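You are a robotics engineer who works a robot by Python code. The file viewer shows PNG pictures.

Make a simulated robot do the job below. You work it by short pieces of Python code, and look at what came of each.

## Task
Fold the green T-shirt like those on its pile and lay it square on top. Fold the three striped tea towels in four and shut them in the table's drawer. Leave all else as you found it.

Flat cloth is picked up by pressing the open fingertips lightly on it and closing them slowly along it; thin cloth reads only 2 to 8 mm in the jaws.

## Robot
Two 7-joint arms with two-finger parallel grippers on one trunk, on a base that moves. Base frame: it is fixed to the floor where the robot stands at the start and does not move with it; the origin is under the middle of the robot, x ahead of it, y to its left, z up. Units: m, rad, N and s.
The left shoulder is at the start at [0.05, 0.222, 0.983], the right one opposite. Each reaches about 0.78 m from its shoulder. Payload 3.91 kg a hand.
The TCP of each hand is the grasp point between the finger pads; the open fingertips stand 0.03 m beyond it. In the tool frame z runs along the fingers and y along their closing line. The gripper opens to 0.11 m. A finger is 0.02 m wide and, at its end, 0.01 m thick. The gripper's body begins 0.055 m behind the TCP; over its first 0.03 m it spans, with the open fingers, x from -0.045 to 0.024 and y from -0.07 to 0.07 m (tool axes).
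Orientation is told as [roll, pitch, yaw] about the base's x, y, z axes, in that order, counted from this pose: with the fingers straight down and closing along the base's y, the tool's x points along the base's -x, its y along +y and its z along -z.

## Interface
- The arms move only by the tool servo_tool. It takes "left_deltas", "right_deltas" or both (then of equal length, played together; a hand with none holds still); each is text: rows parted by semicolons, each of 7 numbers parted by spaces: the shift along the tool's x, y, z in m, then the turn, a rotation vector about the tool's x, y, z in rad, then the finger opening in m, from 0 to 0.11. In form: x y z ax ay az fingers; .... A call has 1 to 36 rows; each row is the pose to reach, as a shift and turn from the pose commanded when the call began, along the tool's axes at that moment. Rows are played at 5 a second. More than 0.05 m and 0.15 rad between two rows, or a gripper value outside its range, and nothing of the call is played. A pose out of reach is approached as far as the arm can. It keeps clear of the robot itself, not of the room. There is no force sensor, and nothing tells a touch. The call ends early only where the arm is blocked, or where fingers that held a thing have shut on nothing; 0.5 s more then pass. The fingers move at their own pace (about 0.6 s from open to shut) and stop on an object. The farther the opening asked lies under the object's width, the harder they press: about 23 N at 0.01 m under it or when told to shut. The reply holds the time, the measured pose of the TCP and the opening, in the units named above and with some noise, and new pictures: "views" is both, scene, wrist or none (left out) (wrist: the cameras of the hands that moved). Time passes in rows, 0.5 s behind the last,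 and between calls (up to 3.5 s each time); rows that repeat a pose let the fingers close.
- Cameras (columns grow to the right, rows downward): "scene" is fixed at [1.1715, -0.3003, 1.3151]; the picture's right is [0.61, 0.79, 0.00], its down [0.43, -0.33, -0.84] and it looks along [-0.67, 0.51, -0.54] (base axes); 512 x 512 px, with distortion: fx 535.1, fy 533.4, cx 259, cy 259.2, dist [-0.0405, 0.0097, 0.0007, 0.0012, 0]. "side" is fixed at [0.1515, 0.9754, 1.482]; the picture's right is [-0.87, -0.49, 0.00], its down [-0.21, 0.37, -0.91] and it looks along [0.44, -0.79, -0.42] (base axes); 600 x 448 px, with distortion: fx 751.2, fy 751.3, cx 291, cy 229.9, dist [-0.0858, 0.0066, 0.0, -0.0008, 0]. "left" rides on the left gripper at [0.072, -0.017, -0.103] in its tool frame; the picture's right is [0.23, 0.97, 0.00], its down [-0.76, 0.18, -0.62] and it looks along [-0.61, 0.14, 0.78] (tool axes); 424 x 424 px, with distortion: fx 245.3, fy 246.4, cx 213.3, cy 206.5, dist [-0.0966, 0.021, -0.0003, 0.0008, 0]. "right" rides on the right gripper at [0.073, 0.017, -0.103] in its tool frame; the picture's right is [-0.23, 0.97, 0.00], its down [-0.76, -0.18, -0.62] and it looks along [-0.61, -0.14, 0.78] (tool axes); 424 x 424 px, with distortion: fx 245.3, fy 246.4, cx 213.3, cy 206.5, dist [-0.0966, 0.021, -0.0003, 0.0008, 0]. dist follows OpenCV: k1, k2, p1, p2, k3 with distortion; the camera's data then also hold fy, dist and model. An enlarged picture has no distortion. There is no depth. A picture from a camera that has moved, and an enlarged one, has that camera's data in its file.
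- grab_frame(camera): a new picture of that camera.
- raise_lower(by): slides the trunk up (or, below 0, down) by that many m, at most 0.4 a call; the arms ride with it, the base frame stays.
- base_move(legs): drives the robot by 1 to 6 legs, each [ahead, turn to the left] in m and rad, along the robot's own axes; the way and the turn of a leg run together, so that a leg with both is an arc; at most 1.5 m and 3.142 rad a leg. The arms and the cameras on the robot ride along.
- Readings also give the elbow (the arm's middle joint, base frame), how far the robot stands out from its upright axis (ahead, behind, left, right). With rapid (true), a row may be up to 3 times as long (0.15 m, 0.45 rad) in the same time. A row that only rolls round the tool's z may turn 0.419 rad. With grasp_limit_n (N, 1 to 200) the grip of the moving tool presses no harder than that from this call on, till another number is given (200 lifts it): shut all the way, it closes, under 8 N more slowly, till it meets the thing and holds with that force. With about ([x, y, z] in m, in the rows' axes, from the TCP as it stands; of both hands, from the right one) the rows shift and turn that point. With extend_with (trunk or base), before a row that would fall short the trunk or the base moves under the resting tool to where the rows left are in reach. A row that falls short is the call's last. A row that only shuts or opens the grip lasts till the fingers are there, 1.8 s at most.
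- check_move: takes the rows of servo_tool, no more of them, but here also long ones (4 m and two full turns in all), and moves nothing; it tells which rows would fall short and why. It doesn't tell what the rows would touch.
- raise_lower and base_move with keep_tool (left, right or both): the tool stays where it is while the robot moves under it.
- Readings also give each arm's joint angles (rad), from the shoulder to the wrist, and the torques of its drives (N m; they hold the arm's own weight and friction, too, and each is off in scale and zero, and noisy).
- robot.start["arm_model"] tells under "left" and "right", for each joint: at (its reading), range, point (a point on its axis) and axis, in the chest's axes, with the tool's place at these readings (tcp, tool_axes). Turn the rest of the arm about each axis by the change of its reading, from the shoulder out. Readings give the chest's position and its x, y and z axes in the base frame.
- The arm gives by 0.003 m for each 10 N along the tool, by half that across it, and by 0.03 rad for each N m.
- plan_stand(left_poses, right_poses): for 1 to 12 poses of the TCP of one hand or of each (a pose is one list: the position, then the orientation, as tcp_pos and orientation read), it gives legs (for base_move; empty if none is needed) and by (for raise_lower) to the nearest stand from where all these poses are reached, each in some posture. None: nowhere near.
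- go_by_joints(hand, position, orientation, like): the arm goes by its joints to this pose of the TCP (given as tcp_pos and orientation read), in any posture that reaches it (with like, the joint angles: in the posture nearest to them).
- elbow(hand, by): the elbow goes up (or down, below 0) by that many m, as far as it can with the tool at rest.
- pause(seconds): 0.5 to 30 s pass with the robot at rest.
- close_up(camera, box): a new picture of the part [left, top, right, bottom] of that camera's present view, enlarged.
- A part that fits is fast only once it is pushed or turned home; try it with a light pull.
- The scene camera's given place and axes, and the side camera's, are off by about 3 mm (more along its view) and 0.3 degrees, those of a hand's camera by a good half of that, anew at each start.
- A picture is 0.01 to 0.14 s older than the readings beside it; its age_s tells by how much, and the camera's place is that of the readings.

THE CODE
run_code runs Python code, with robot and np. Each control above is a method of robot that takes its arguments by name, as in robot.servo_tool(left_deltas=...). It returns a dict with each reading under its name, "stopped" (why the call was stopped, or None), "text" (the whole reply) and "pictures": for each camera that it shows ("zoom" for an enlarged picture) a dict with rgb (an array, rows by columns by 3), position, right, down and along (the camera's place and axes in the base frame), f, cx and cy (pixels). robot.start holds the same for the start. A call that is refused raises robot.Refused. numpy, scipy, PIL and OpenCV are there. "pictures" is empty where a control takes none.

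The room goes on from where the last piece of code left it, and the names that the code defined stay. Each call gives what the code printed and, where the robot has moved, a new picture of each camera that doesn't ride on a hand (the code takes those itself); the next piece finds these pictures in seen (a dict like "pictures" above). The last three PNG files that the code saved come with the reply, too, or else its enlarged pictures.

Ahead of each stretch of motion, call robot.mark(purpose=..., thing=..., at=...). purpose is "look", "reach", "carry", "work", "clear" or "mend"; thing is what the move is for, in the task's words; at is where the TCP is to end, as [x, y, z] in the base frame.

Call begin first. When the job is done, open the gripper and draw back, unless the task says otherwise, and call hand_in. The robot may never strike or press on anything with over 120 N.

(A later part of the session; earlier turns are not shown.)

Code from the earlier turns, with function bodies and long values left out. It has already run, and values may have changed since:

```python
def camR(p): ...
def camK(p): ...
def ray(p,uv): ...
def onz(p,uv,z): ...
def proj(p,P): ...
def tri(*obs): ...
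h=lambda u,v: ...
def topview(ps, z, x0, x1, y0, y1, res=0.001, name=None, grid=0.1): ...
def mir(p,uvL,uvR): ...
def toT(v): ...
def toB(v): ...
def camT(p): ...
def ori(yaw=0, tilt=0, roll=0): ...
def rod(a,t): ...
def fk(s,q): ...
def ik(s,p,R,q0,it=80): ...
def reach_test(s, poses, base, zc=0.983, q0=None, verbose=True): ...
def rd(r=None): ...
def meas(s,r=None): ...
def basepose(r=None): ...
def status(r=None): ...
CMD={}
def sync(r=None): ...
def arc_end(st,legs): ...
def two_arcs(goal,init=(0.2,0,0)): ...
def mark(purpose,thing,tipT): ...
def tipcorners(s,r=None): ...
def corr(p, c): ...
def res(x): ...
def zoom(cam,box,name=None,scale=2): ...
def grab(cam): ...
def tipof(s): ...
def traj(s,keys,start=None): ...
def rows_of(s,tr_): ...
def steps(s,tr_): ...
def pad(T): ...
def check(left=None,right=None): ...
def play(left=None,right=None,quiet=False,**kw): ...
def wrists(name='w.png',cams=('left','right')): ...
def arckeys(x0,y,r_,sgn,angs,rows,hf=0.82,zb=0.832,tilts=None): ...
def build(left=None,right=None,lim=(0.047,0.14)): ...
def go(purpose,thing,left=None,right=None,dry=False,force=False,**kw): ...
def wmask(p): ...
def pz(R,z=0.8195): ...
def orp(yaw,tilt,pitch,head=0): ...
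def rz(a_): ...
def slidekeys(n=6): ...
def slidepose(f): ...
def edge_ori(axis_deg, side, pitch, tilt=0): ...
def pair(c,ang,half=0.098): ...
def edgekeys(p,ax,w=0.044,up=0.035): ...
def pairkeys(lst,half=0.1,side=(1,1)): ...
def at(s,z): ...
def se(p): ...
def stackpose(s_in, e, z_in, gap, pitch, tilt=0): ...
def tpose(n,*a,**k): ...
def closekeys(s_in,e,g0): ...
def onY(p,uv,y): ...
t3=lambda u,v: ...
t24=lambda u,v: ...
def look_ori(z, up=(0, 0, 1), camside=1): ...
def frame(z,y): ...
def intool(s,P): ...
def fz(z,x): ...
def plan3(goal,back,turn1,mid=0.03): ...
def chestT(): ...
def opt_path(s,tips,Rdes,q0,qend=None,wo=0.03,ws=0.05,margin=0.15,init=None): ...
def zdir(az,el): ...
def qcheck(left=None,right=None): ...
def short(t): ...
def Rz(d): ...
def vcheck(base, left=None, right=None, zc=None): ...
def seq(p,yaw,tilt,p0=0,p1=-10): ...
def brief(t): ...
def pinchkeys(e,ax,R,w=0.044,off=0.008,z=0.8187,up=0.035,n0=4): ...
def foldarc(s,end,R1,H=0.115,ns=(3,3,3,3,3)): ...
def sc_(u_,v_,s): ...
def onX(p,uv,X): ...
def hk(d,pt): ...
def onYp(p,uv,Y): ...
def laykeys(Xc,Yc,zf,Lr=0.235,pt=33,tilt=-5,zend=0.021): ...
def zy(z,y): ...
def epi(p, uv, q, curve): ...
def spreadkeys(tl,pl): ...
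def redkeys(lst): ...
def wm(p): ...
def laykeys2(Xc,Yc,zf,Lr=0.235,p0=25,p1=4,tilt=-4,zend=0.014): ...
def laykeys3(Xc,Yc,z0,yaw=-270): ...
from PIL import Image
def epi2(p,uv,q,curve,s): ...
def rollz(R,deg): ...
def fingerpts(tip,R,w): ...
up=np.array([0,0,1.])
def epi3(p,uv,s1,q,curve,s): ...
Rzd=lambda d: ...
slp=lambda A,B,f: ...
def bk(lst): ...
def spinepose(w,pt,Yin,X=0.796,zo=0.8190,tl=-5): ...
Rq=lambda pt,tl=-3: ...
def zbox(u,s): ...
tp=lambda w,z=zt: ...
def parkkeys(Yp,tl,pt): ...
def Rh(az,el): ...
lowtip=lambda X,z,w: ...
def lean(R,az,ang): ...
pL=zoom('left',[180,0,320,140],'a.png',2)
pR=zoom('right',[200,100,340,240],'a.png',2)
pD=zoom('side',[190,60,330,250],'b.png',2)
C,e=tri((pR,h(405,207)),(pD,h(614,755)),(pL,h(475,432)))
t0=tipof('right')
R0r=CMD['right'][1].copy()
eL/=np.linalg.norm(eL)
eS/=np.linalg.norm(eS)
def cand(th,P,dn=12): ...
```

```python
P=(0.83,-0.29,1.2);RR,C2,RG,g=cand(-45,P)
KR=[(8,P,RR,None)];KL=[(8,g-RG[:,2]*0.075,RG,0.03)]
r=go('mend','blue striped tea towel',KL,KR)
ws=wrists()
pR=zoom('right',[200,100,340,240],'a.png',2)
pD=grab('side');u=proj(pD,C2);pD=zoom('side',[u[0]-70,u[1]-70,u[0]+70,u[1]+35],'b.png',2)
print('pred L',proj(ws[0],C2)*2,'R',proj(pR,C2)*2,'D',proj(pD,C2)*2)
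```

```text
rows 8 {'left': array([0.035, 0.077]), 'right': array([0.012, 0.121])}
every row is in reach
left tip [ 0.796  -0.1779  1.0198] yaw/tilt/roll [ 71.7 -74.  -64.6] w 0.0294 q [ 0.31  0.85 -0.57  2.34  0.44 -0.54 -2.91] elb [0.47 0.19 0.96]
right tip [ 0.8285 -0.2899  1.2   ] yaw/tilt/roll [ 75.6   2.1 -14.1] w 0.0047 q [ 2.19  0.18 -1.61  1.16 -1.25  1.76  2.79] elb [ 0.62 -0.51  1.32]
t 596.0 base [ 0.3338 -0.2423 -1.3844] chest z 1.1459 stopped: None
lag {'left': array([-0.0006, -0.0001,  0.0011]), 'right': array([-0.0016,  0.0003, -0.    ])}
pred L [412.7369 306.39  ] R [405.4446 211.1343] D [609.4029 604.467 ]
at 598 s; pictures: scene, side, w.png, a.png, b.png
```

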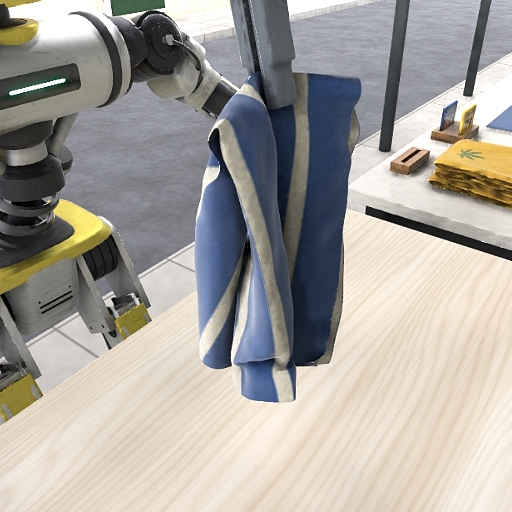

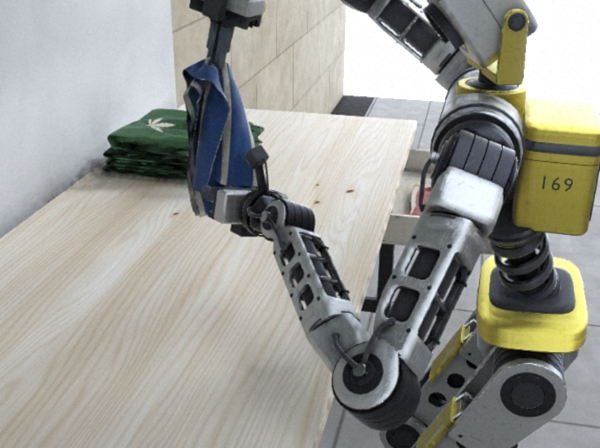

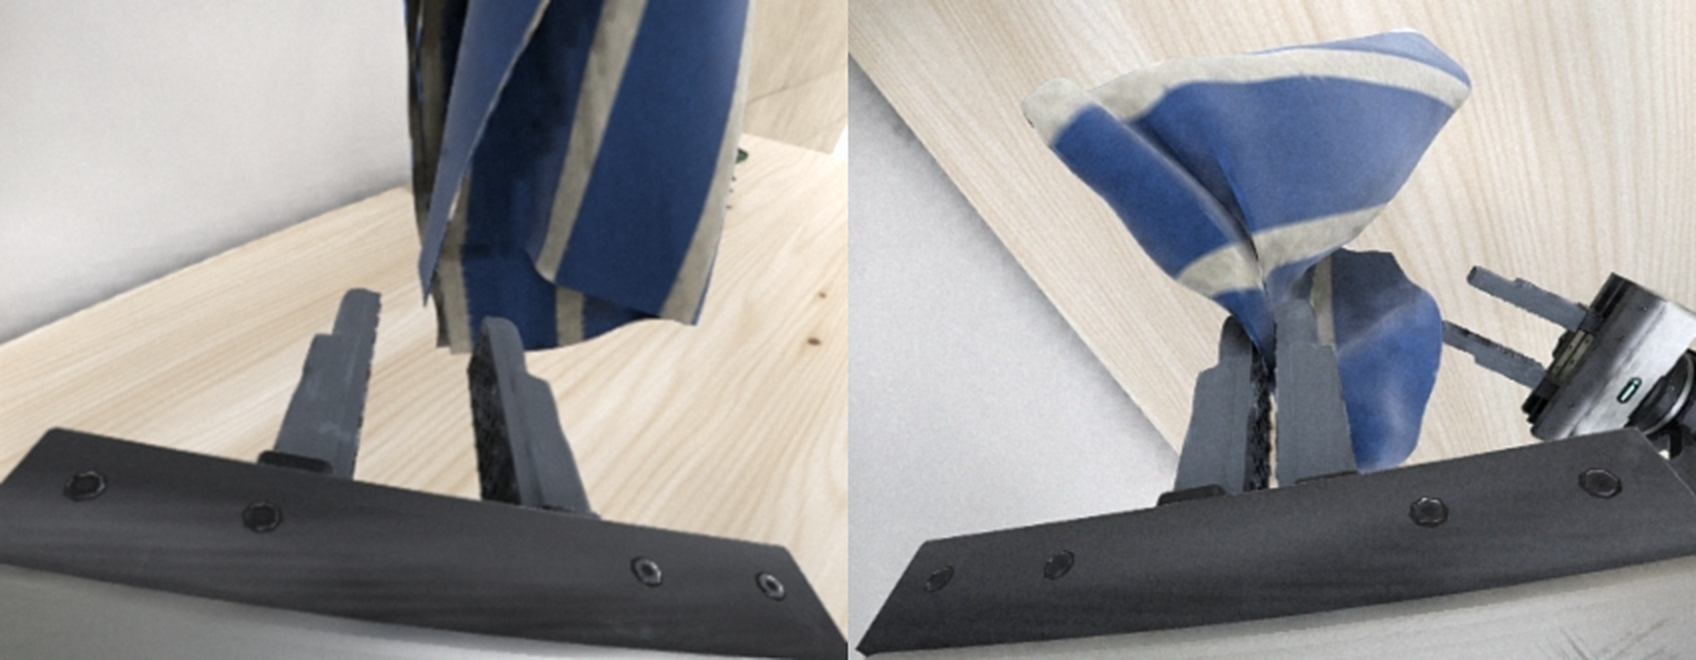

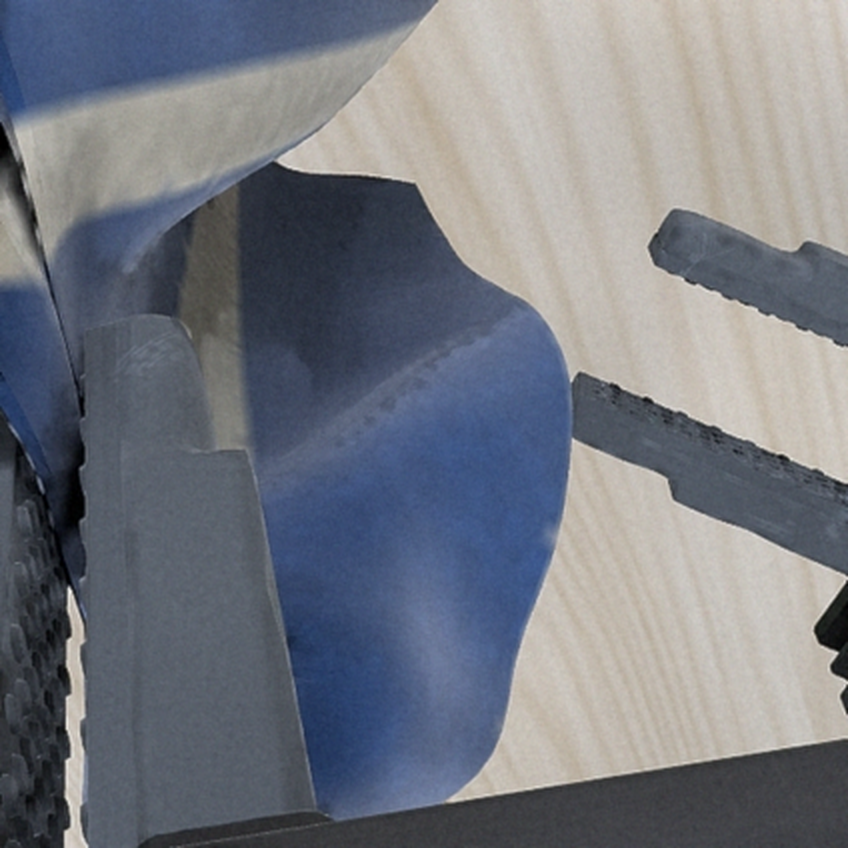

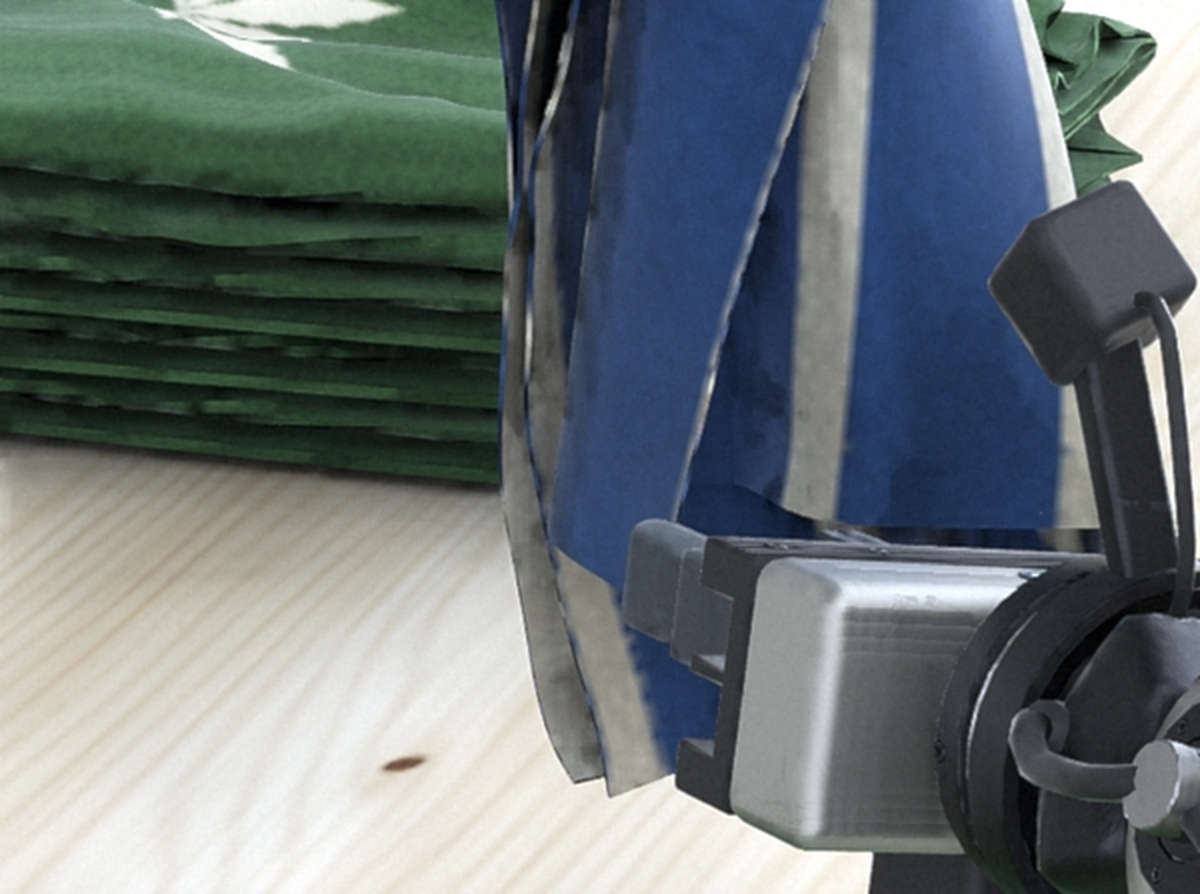

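```python
pL=zoom('left',[160,70,300,210],'a.png',2)
pR=zoom('right',[200,100,340,240],'c.png',2)
```

```text
at 598 s; pictures: a.png, c.png
```

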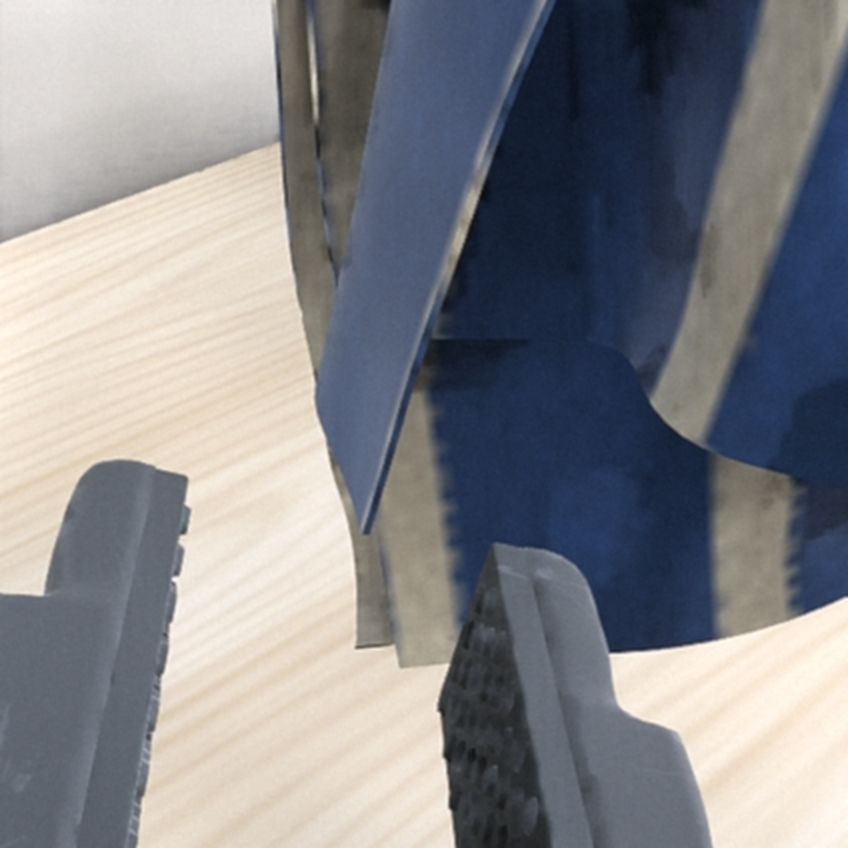

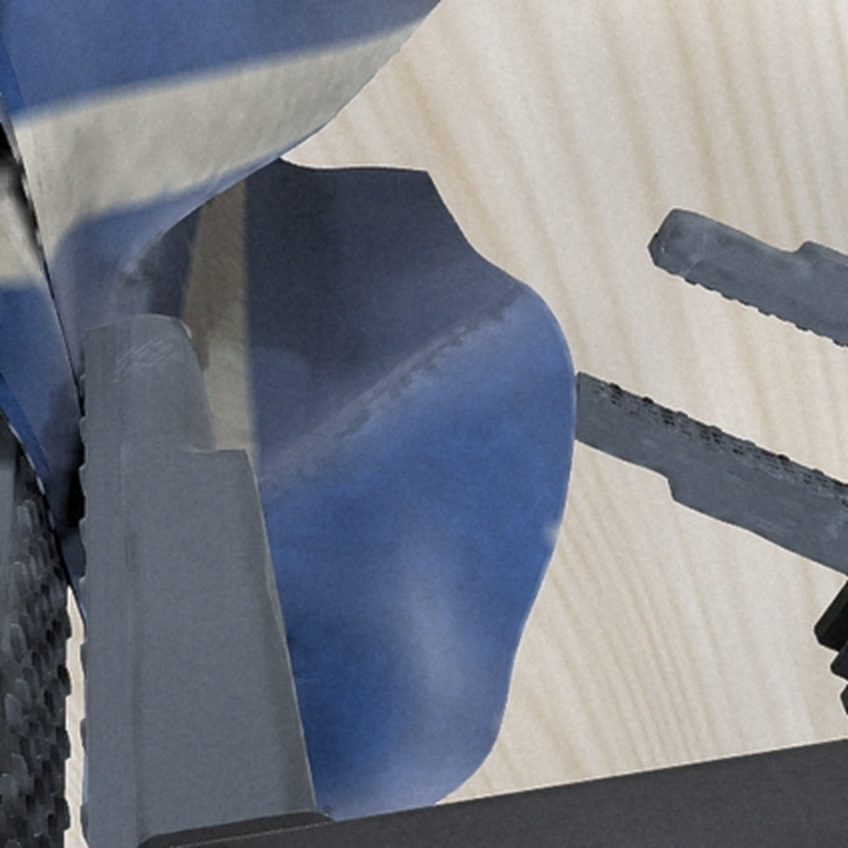

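```python
C3,e=tri((pR,h(428,171)),(pL,h(366,533)));print(np.round(C3,4),e,np.round(C3-C2,4))
S3=epi(pR,(310,167),pL,[(366,533),(330,450),(316,405)]);print(S3)
L3=epi(pR,(470,245),pL,[(372,525),(410,385),(440,290),(480,170),(550,0)]);print(L3)
print('in tool',np.round(RG.T@(C3-tipof('left')),4),np.round(RG.T@(S3[0]-tipof('left')),4),np.round(RG.T@(L3[0]-tipof('left')),4))
RH=orp(90,-15,58);print(np.round(RH,2))
```

```text
[ 0.828  -0.2164  0.9949] [0.0009, 0.0009] [-0.0084 -0.0072 -0.0019]
(array([ 0.8517, -0.2295,  1.    ]), [0.0006, 0.0006])
(array([ 0.812 , -0.2272,  1.0615]), [0.0008, 0.0008])
in tool [-0.0152  0.0112  0.0518] [-0.0089  0.0028  0.0772] [0.053  0.0128 0.0393]
[[-0.22 -0.53  0.82]
 [-0.97  0.   -0.26]
 [ 0.14 -0.85 -0.51]]
at 598 s; pictures: none, as the robot has not moved
```

```python
g=tipof('left')+RG@np.array([0.0,0.007,0.075])
def chainL(Hp,RH,mid,f=0.45):
    return [(4,g,RG,0.03),(3,None,None,0.0),(3,None,None,None),(8,mid,slp(RG,RH,f),None),(8,Hp,RH,None)]
for Hp,RH_,mid in [((0.83,-0.205,1.39),RH,(0.82,-0.17,1.2)),((0.83,-0.18,1.39),RH,(0.84,-0.12,1.18))]:
    KL=chainL(Hp,RH_,mid)
    KR=[(7,None,None,None),(3,None,None,0.035),(8,(0.78,-0.47,1.2),lean(ori(-215),30,20),None),(8,(0.70,-0.52,1.05),lean(ori(-170),50,45),None)]
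    n,t=qcheck(KL,KR);print(n,short(t))
```

```text
29 left hand would fall short: row 21..29 (row 21: joint 1, 7 at its end; short by 0.033 m and 0.105 rad; another posture of the arm reaches the last pose)
29 left hand would fall short: row 20..29 (row 20: joint 3, 7 at its end; short by 0.032 m and 0.087 rad; another posture of the arm reaches the last pose)
at 598 s; pictures: scene, side
```

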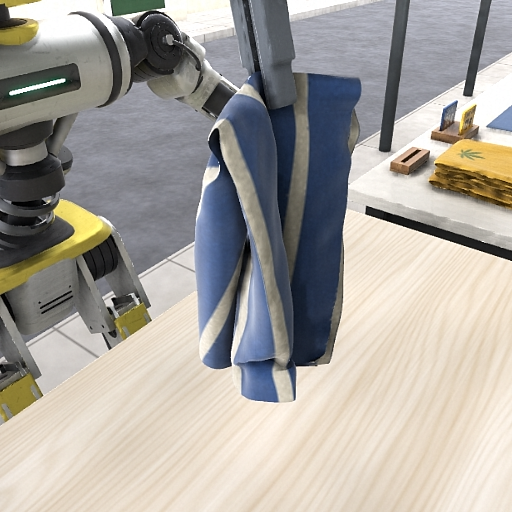

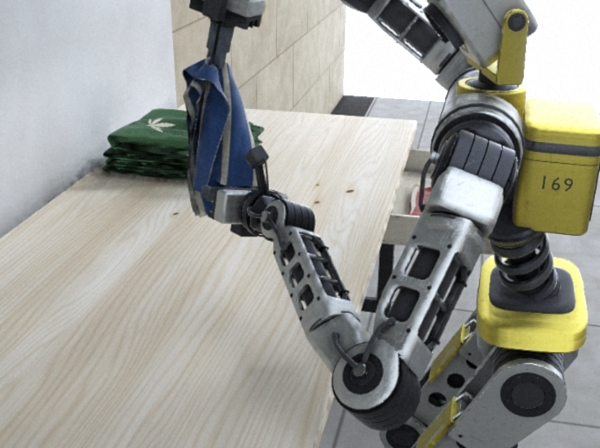

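```python
o_,Rc_=chestT()
def fkT(s,q):
    p,R,pts,_=fk(s,q);R=Rc_@R;return o_+Rc_@p+0.03*R[:,2],R,(Rc_@pts.T).T+o_
def ikT(s,tip,R,q0):
    return ik(s,Rc_.T@(np.array(tip)-0.03*R[:,2]-o_),Rc_.T@R,q0)[:2]
qn=np.array(rd()['left_joint angles']);print(fkT('left',qn)[0],tipof('left'))
qg,e=ikT('left',g,RG,qn);print(np.round(qg,2),e)
Hp=np.array((0.83,-0.205,1.39))
for q0 in [[2.0,0.5,-1.2,1.5,-1.2,1.0,-1.0],[1.5,0.5,-1.0,1.5,-1.0,1.0,-2.0],[2.0,1.13,-1.52,2,-1.33,1.9,-1.69],[1.2,0.3,-0.6,1.5,-0.5,1.5,-2.0]]:
    qh,e=ikT('left',Hp,RH,q0);print(np.round(qh,2),round(e,4),np.round(fkT('left',qh)[2][3],2))
```

```text
[ 0.7959 -0.1766  1.0192] [ 0.7966 -0.1778  1.0185]
[ 0.5   0.61 -0.73  2.11  0.38 -0.58 -2.96] 1.0265222627875107e-05
[ 2.46  0.46 -1.5   1.48 -1.56  1.37 -0.55] 0.0 [0.57 0.09 1.36]
[ 2.4   0.45 -1.41  1.48 -1.62  1.42 -0.55] 0.0001 [0.58 0.09 1.35]
[ 2.39  0.45 -1.4   1.48 -1.63  1.43 -0.56] 0.0 [0.58 0.09 1.35]
[ 2.33  0.44 -1.31  1.48 -1.69  1.49 -0.56] 0.0 [0.59 0.08 1.34]
at 598 s; pictures: none, as the robot has not moved
```

```python
qh=np.array([2.33,0.44,-1.31,1.48,-1.69,1.49,-0.56]);qh,_=ikT('left',Hp,RH,qh)
for f in np.linspace(0,1,9):
    t_,R_,pts=fkT('left',qg+(qh-qg)*f);print(round(f,2),np.round(t_,3),'z',np.round(R_[:,2],2),'x',np.round(R_[:,0],2),'elb',np.round(pts[3],2))
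```

```text
0.0 [ 0.846 -0.233  1.008] z [ 0.73 -0.67 -0.12] x [-0.09 -0.26  0.96] elb [0.53 0.13 0.93]
0.12 [ 0.864 -0.253  1.128] z [ 0.67 -0.71  0.23] x [-0.38 -0.06  0.92] elb [0.57 0.13 0.96]
0.25 [ 0.835 -0.282  1.227] z [ 0.43 -0.79  0.44] x [-0.61  0.1   0.79] elb [0.61 0.12 1.01]
0.38 [ 0.785 -0.316  1.282] z [ 0.15 -0.89  0.43] x [-0.73  0.19  0.65] elb [0.64 0.11 1.06]
0.5 [ 0.745 -0.344  1.294] z [-0.05 -0.98  0.2 ] x [-0.8   0.16  0.58] elb [0.66 0.11 1.12]
0.62 [ 0.738 -0.354  1.283] z [-0.05 -0.99 -0.14] x [-0.85 -0.03  0.52] elb [0.66 0.1  1.17]
0.75 [ 0.766 -0.336  1.281] z [ 0.17 -0.88 -0.45] x [-0.84 -0.37  0.4 ] elb [0.65 0.09 1.23]
0.88 [ 0.808 -0.285  1.314] z [ 0.51 -0.63 -0.59] x [-0.64 -0.73  0.23] elb [0.63 0.09 1.29]
1.0 [ 0.83  -0.205  1.39 ] z [ 0.82 -0.26 -0.51] x [-0.22 -0.97  0.14] elb [0.59 0.08 1.34]
at 598 s; pictures: none, as the robot has not moved
```

```python
RRa=fz(zdir(58,-24),up)
def jkeys(s,qa,qb,fs,ns):
    return [(n,*fkT(s,qa+(qb-qa)*f)[:2],None) for f,n in zip(fs,ns)]
KL=[(4,g,RG,0.03),(3,None,None,0.0),(3,None,None,None)]+jkeys('left',qg,qh,[0.06,0.125,0.25,0.375,0.5,0.625,0.75,0.875,1],[4,3,3,3,3,3,3,3,3])
R1=CMD['right'][1];Rm_=lean(ori(-205),45,32)
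KR=[(7,None,None,None),(3,None,None,0.035),(10,(0.80,-0.50,1.18),Rm_,None),(12,(0.70,-0.50,1.0),RRa,None)]
n,t=qcheck(KL,KR);print(n,short(t))
```

```text
41 every row is in reach
at 598 s; pictures: scene, side
```

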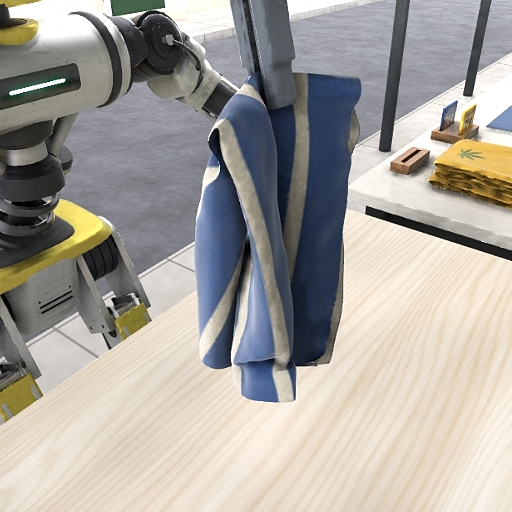

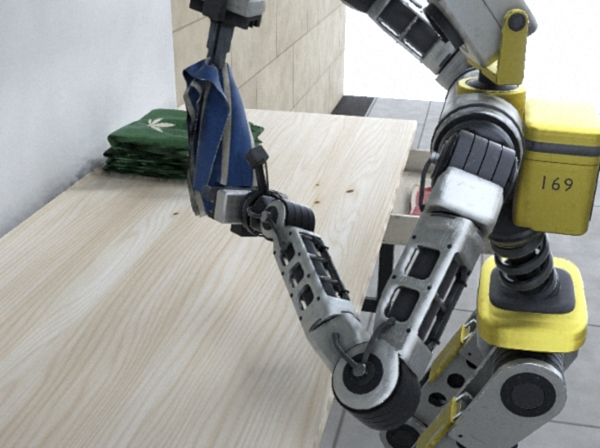

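```python
r=go('reach','blue striped tea towel',[(5,g,RG,0.03),(1,None,None,None),(2,None,None,0.0),(2,None,None,None)],None)
ws=wrists()
pL=zoom('left',[140,70,320,250],'a.png',2)
```

```text
rows 10 {'left': array([0.022, 0.   ])}
every row is in reach
left tip [ 0.8456 -0.2345  1.0088] yaw/tilt/roll [ 71.7 -74.1 -64.5] w 0.0021 q [ 0.62  0.7  -0.87  2.12  0.25 -0.55 -2.72] elb [0.54 0.15 0.96]
right tip [ 0.8285 -0.2899  1.2   ] yaw/tilt/roll [ 75.6   2.1 -14.1] w 0.0047 q [ 2.19  0.18 -1.61  1.16 -1.25  1.76  2.79] elb [ 0.62 -0.51  1.32]
t 600.0 base [ 0.3338 -0.2423 -1.3844] chest z 1.1451 stopped: None
lag {'left': array([-0.0009, -0.0012,  0.0009])}
at 600 s; pictures: scene, side, w.png, a.png
```

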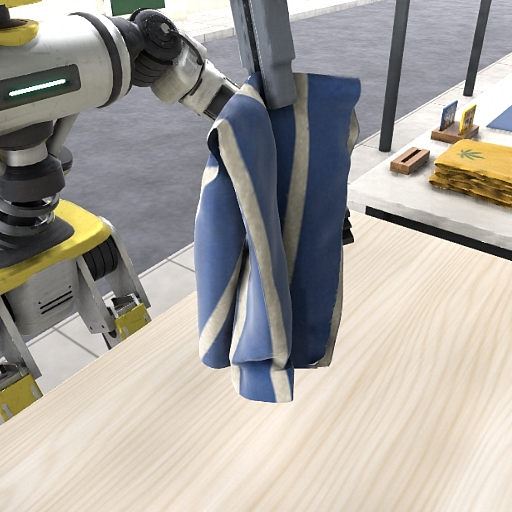

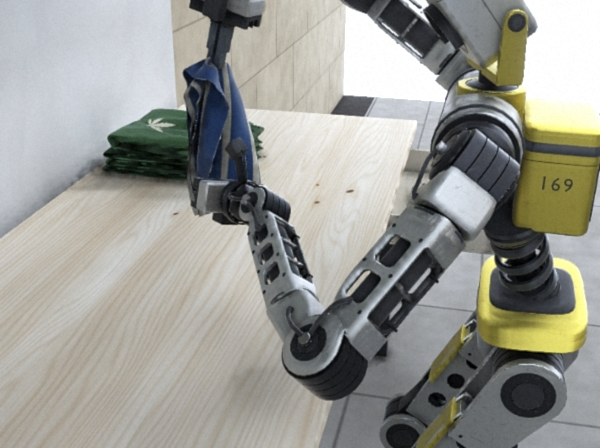

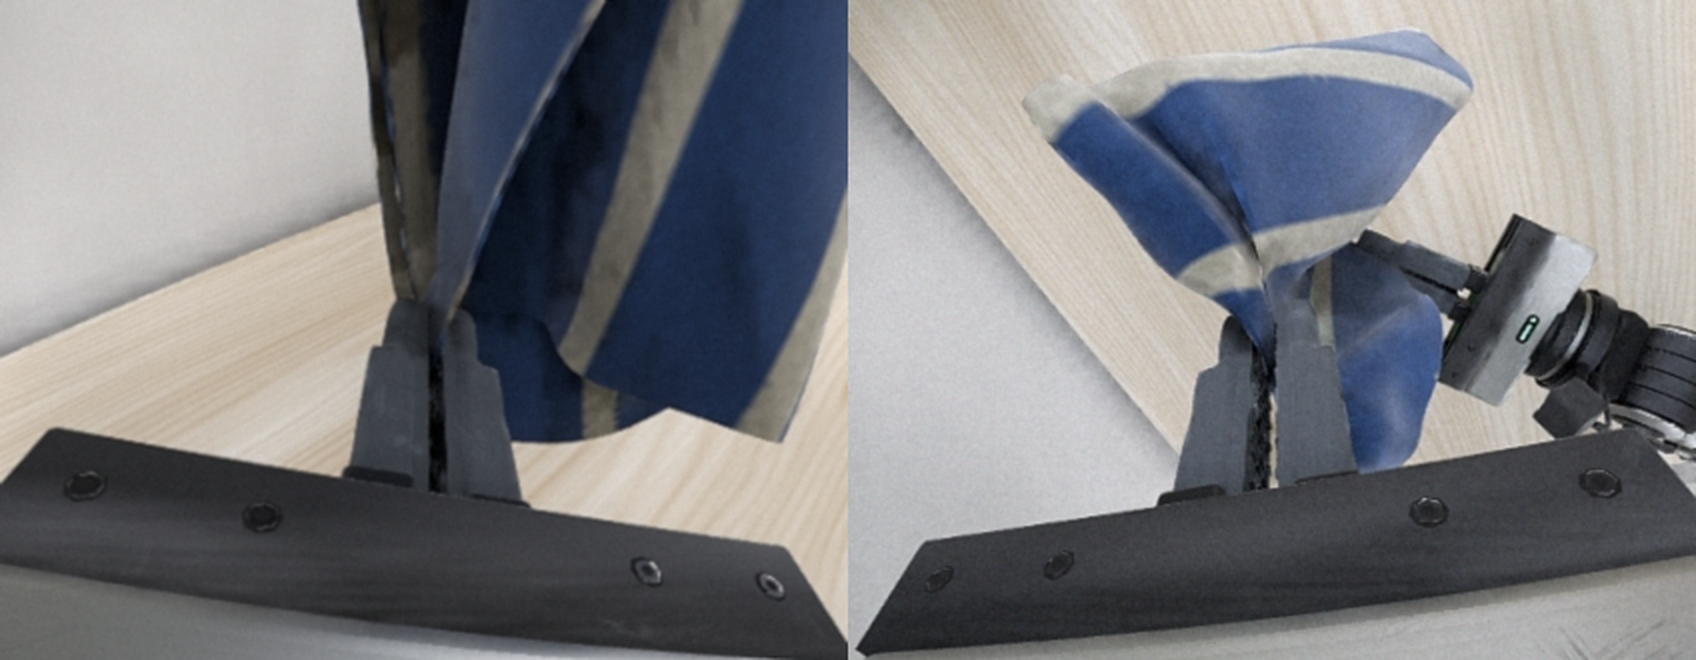

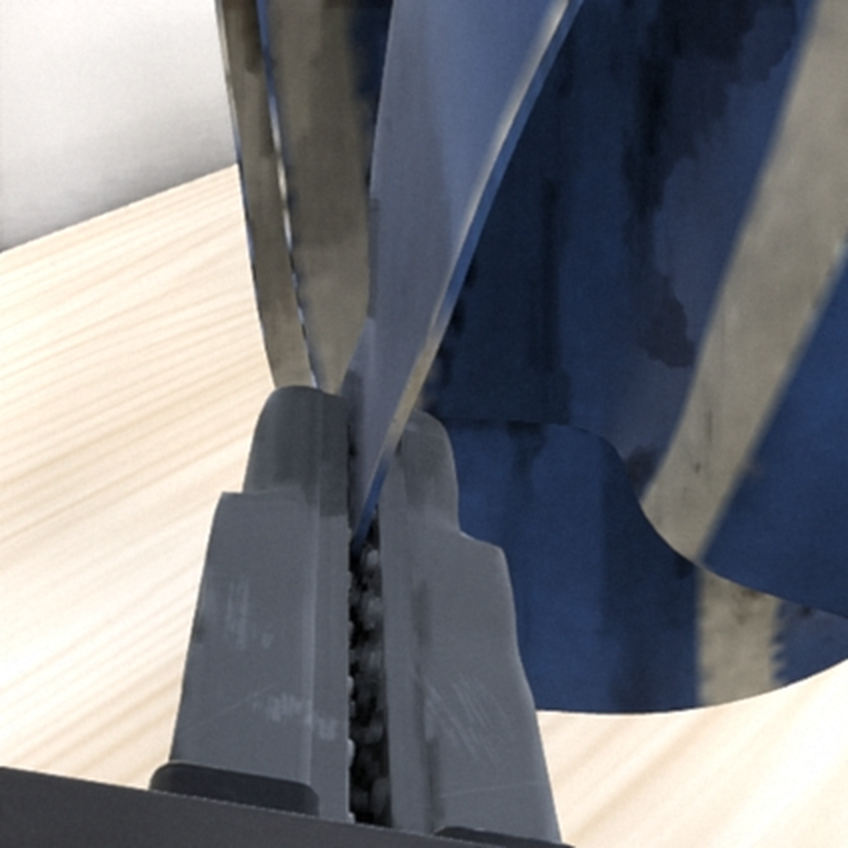

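```python
qg=np.array(rd()['left_joint angles']);qg,_=ikT('left',g,RG,qg)
KL=[(4,None,None,None)]+jkeys('left',qg,qh,[0.06,0.125,0.25,0.375,0.5,0.625,0.75,0.875,1],[4,3,3,3,3,3,3,3,4])
KR=[(2,None,None,0.035),(10,(0.80,-0.52,1.2),Rm_,None),(14,(0.70,-0.52,1.0),RRa,None)]
T_=build(KL,KR);T_,n=pad(T_)
def hp(t,R): return np.array([t,t-0.085*R[:,2],t-0.165*R[:,2],t-0.133*R[:,2]+0.072*R[:,0]])
print([round(min(np.linalg.norm(a-b) for a in hp(*l[:2]) for b in hp(*r_[:2])),2) for l,r_ in zip(T_['left'],T_['right'])])
r=go('mend','blue striped tea towel',KL,KR)
ws=wrists()
```

```text
[np.float64(0.19), np.float64(0.19), np.float64(0.19), np.float64(0.2), np.float64(0.21), np.float64(0.21), np.float64(0.21), np.float64(0.21), np.float64(0.22), np.float64(0.23), np.float64(0.24), np.float64(0.24), np.float64(0.24), np.float64(0.23), np.float64(0.22), np.float64(0.22), np.float64(0.22), np.float64(0.22), np.float64(0.22), np.float64(0.23), np.float64(0.25), np.float64(0.26), np.float64(0.27), np.float64(0.28), np.float64(0.31), np.float64(0.33), np.float64(0.35), np.float64(0.37), np.float64(0.39), np.float64(0.41), np.float64(0.43), np.float64(0.46), np.float64(0.48), np.float64(0.5), np.float64(0.5)]
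rows 35 {'left': array([0.034, 0.123]), 'right': array([0.03 , 0.136])}
every row is in reach
left tip [ 0.8305 -0.2044  1.3901] yaw/tilt/roll [ 76.9  -8.2 -58.8] w 0.0021 q [ 2.96  0.31 -2.26  1.48 -0.92  0.89 -0.74] elb [0.46 0.05 1.43]
right tip [ 0.7002 -0.5207  1.0007] yaw/tilt/roll [-121.1  -65.9    0.8] w 0.0348 q [ 1.74  1.83 -1.91  2.14 -0.62  0.74 -1.29] elb [ 0.32 -0.76  1.13]
t 608.9 base [ 0.3338 -0.2423 -1.3844] chest z 1.1456 stopped: None
lag {'left': array([0.0006, 0.0008, 0.0001]), 'right': array([ 0.0002, -0.0007,  0.0008])}
at 610 s; pictures: scene, side, w.png
```

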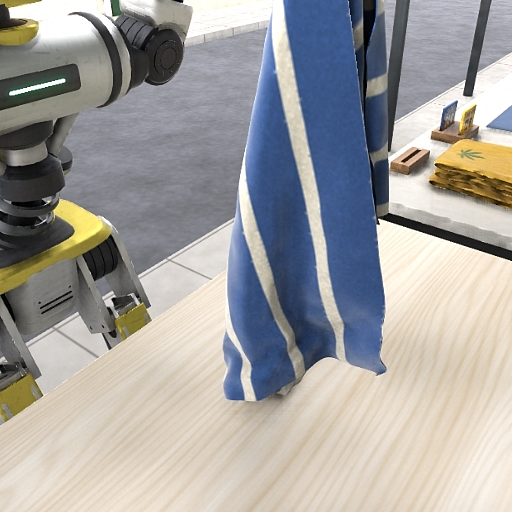

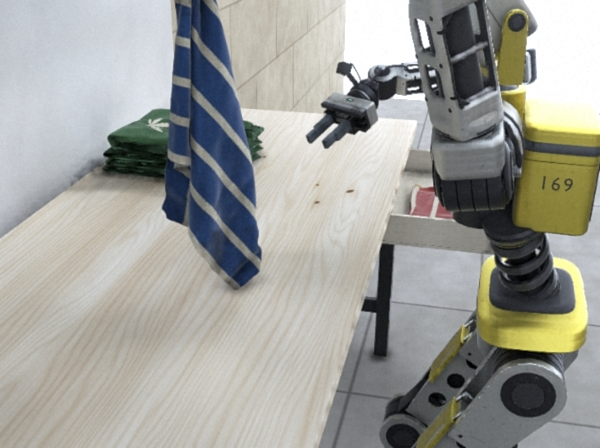

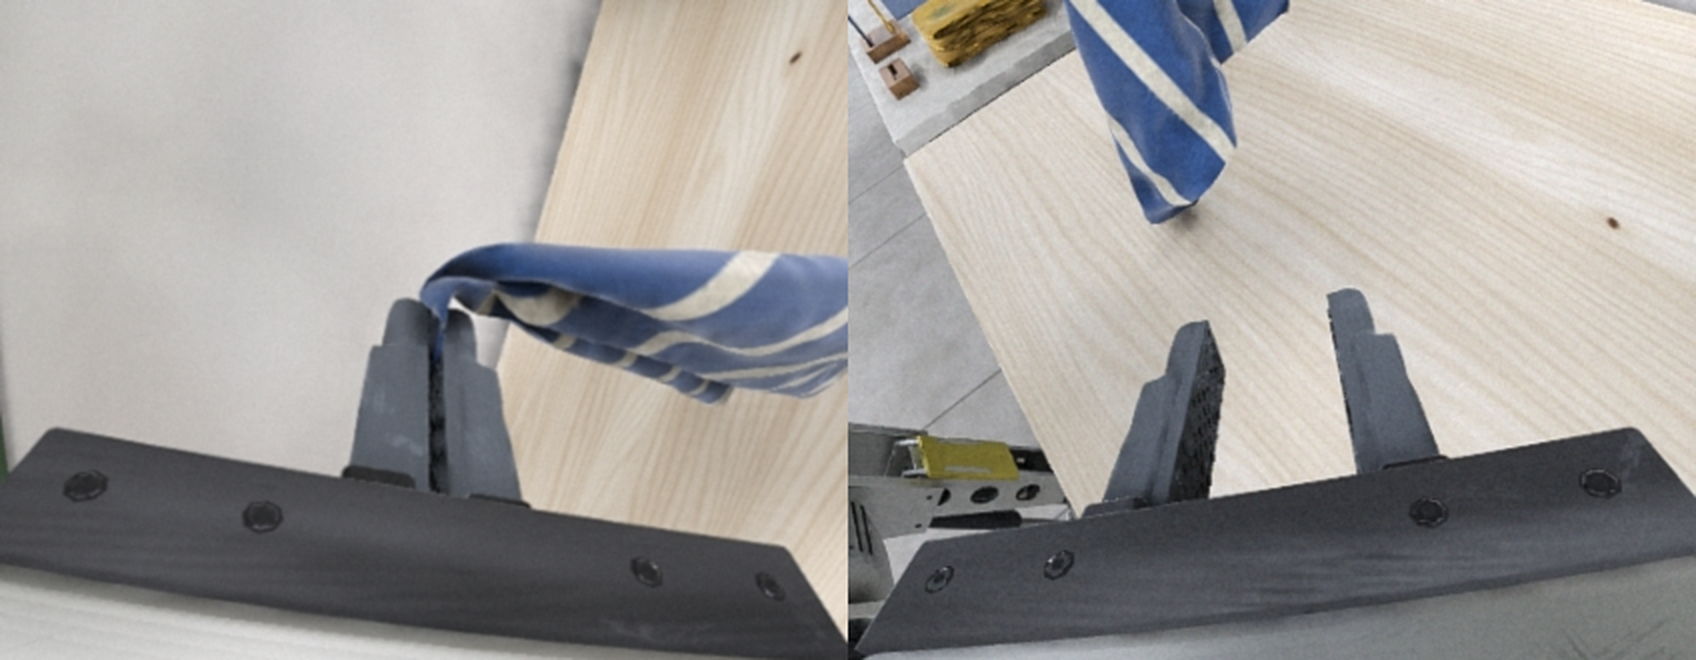

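```python
pS=zoom('scene',[210,230,410,430],'a.png',2)
pD=zoom('side',[120,140,320,300],'b.png',2)
pR=grab('right');Image.fromarray(pR['rgb']).resize((848,848),Image.LANCZOS).save('c.png')
```

```text
at 612 s; pictures: a.png, b.png, c.png
```

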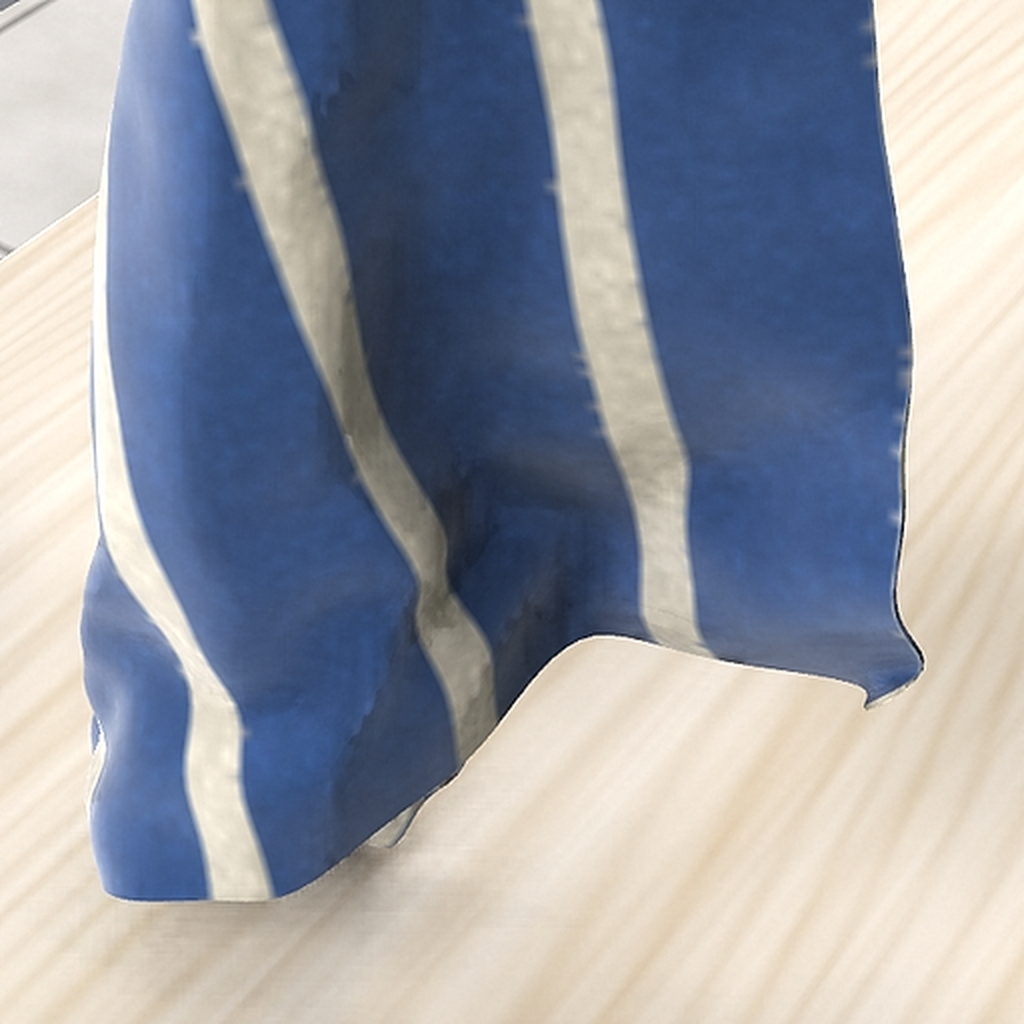

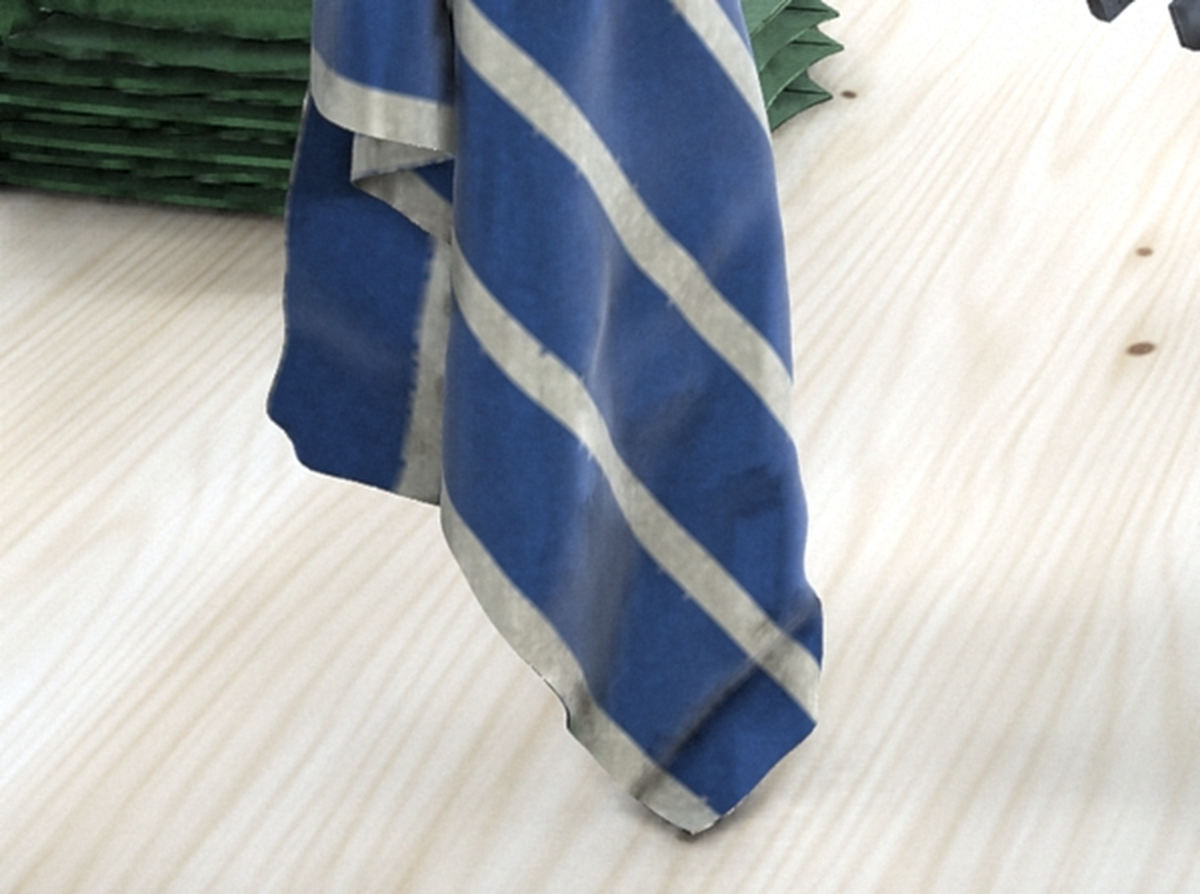

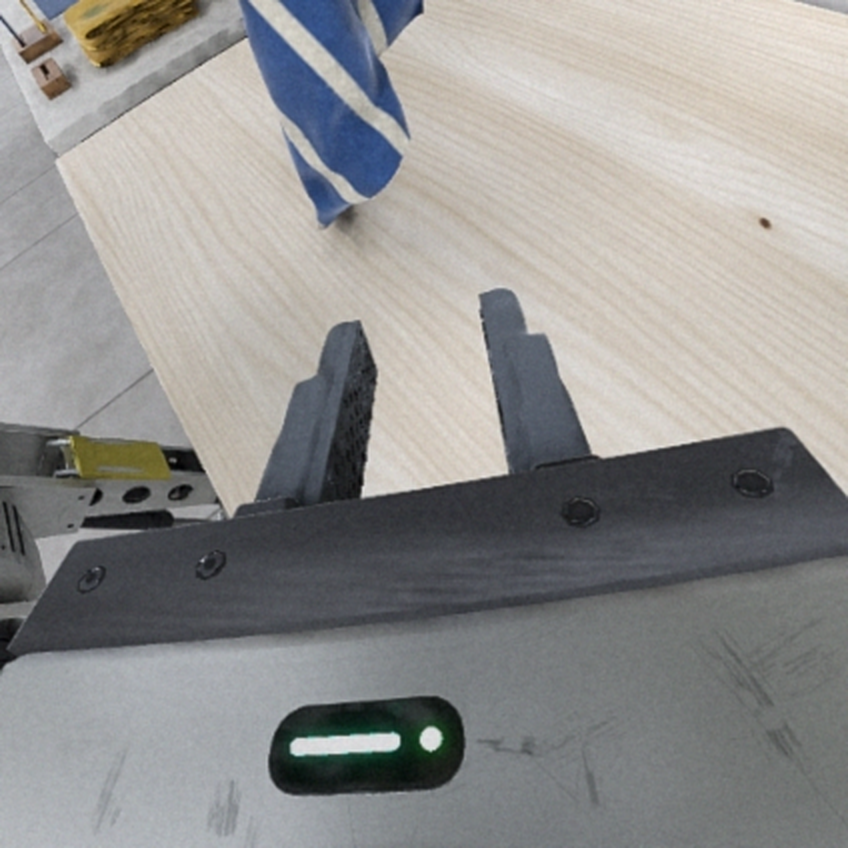

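```python
print(tri((pS,h(920,665)),(pD,h(268,410))))
print(tri((pS,h(868,708)),(pD,h(298,462))))
print(tri((pS,h(715,658)),(pD,h(398,494))))
for uv in [(895,600),(905,450),(910,330),(880,100)]:
    print(epi(pS,uv,pD,[(268,410),(283,340),(286,230),(305,100),(315,40)]))
print('low',tri((pS,h(390,848)),(pD,h(695,835))))
```

```text
(array([ 0.9158, -0.2173,  0.9508]), [0.0002, 0.0002])
(array([ 0.9069, -0.2169,  0.934 ]), [0.0001, 0.0001])
(array([ 0.8732, -0.2157,  0.927 ]), [0.0001, 0.0001])
(array([ 0.9185, -0.2441,  0.9882]), [0.0, 0.0])
(array([ 0.9099, -0.2279,  1.0072]), [0.0, 0.0])
(array([ 0.9017, -0.2131,  1.0211]), [0.0, 0.0])
(array([ 0.8933, -0.2213,  1.0706]), [0.0, 0.0])
low (array([ 0.7855, -0.2129,  0.8149]), [0.0072, 0.0072])
at 612 s; pictures: none, as the robot has not moved
```

```python
th=-85;Hp2=np.array((0.79,-0.19,1.41));RH2=Rzd(th)@RH
Cc=Hp2+Rzd(th)@(np.array([0.913,-0.217,0.94])-Hp);print(Cc)
RRb=fz(zdir(92,-24),up)
KL=[(12,Hp2,RH2,None)];KR=[(12,Cc-RRb[:,2]*0.10+[0,0,0.01],RRb,0.04)]
n,t=qcheck(KL,KR);print(n,short(t))
if 'every' in t:
    r=go('reach','blue striped tea towel',KL,KR)
    ws=wrists()
```

```text
[ 0.7853 -0.2737  0.96  ]
14 every row is in reach
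rows 14 {'left': array([0.005, 0.132]), 'right': array([0.019, 0.053])}
every row is in reach
left tip [ 0.7898 -0.1892  1.4109] yaw/tilt/roll [ -7.9  -7.9 -59.2] w 0.0021 q [ 2.24  0.26 -1.4   0.44 -0.44  1.89 -2.31] elb [0.62 0.03 1.33]
right tip [ 0.7879 -0.3647  1.0116] yaw/tilt/roll [-87.2 -66.1   0.8] w 0.0408 q [ 1.68  0.99 -1.86  1.63 -0.32  0.97 -1.55] elb [ 0.55 -0.71  1.16]
t 615.8 base [ 0.3338 -0.2423 -1.3844] chest z 1.1461 stopped: None
lag {'left': array([-0.0002,  0.0009,  0.0007]), 'right': array([-0.0006,  0.0003,  0.0008])}
at 617 s; pictures: scene, side, w.png
```

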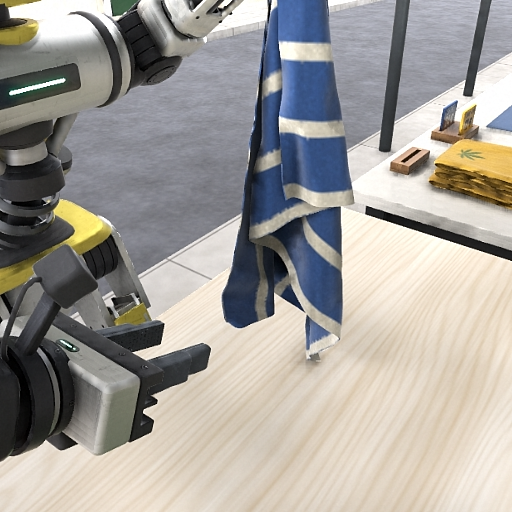

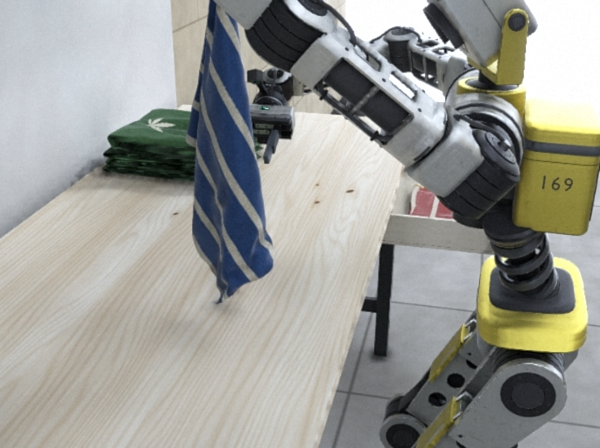

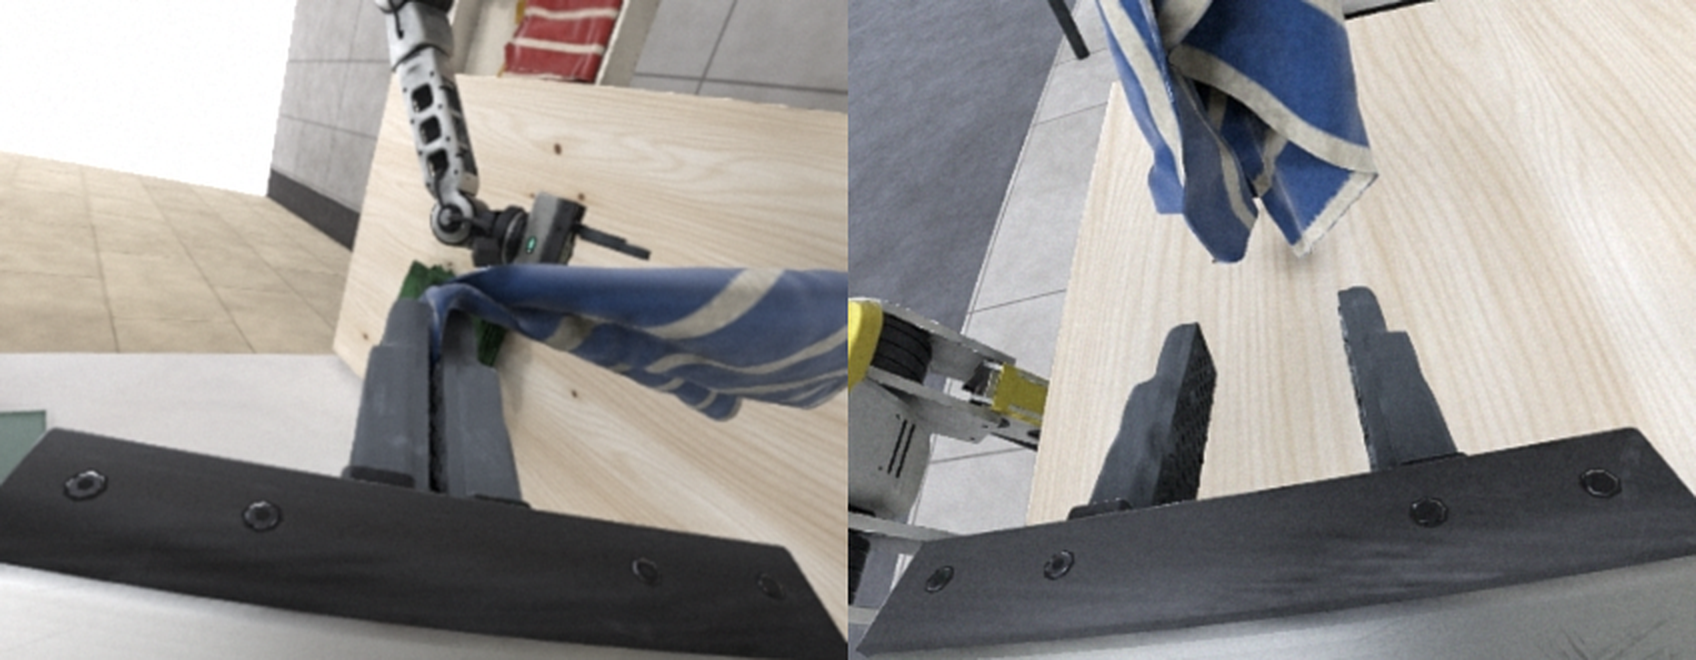

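```python
pS=zoom('scene',[190,220,320,350],'a.png',2)
pR=zoom('right',[120,20,260,160],'b.png',2)
```

```text
at 618 s; pictures: a.png, b.png
```

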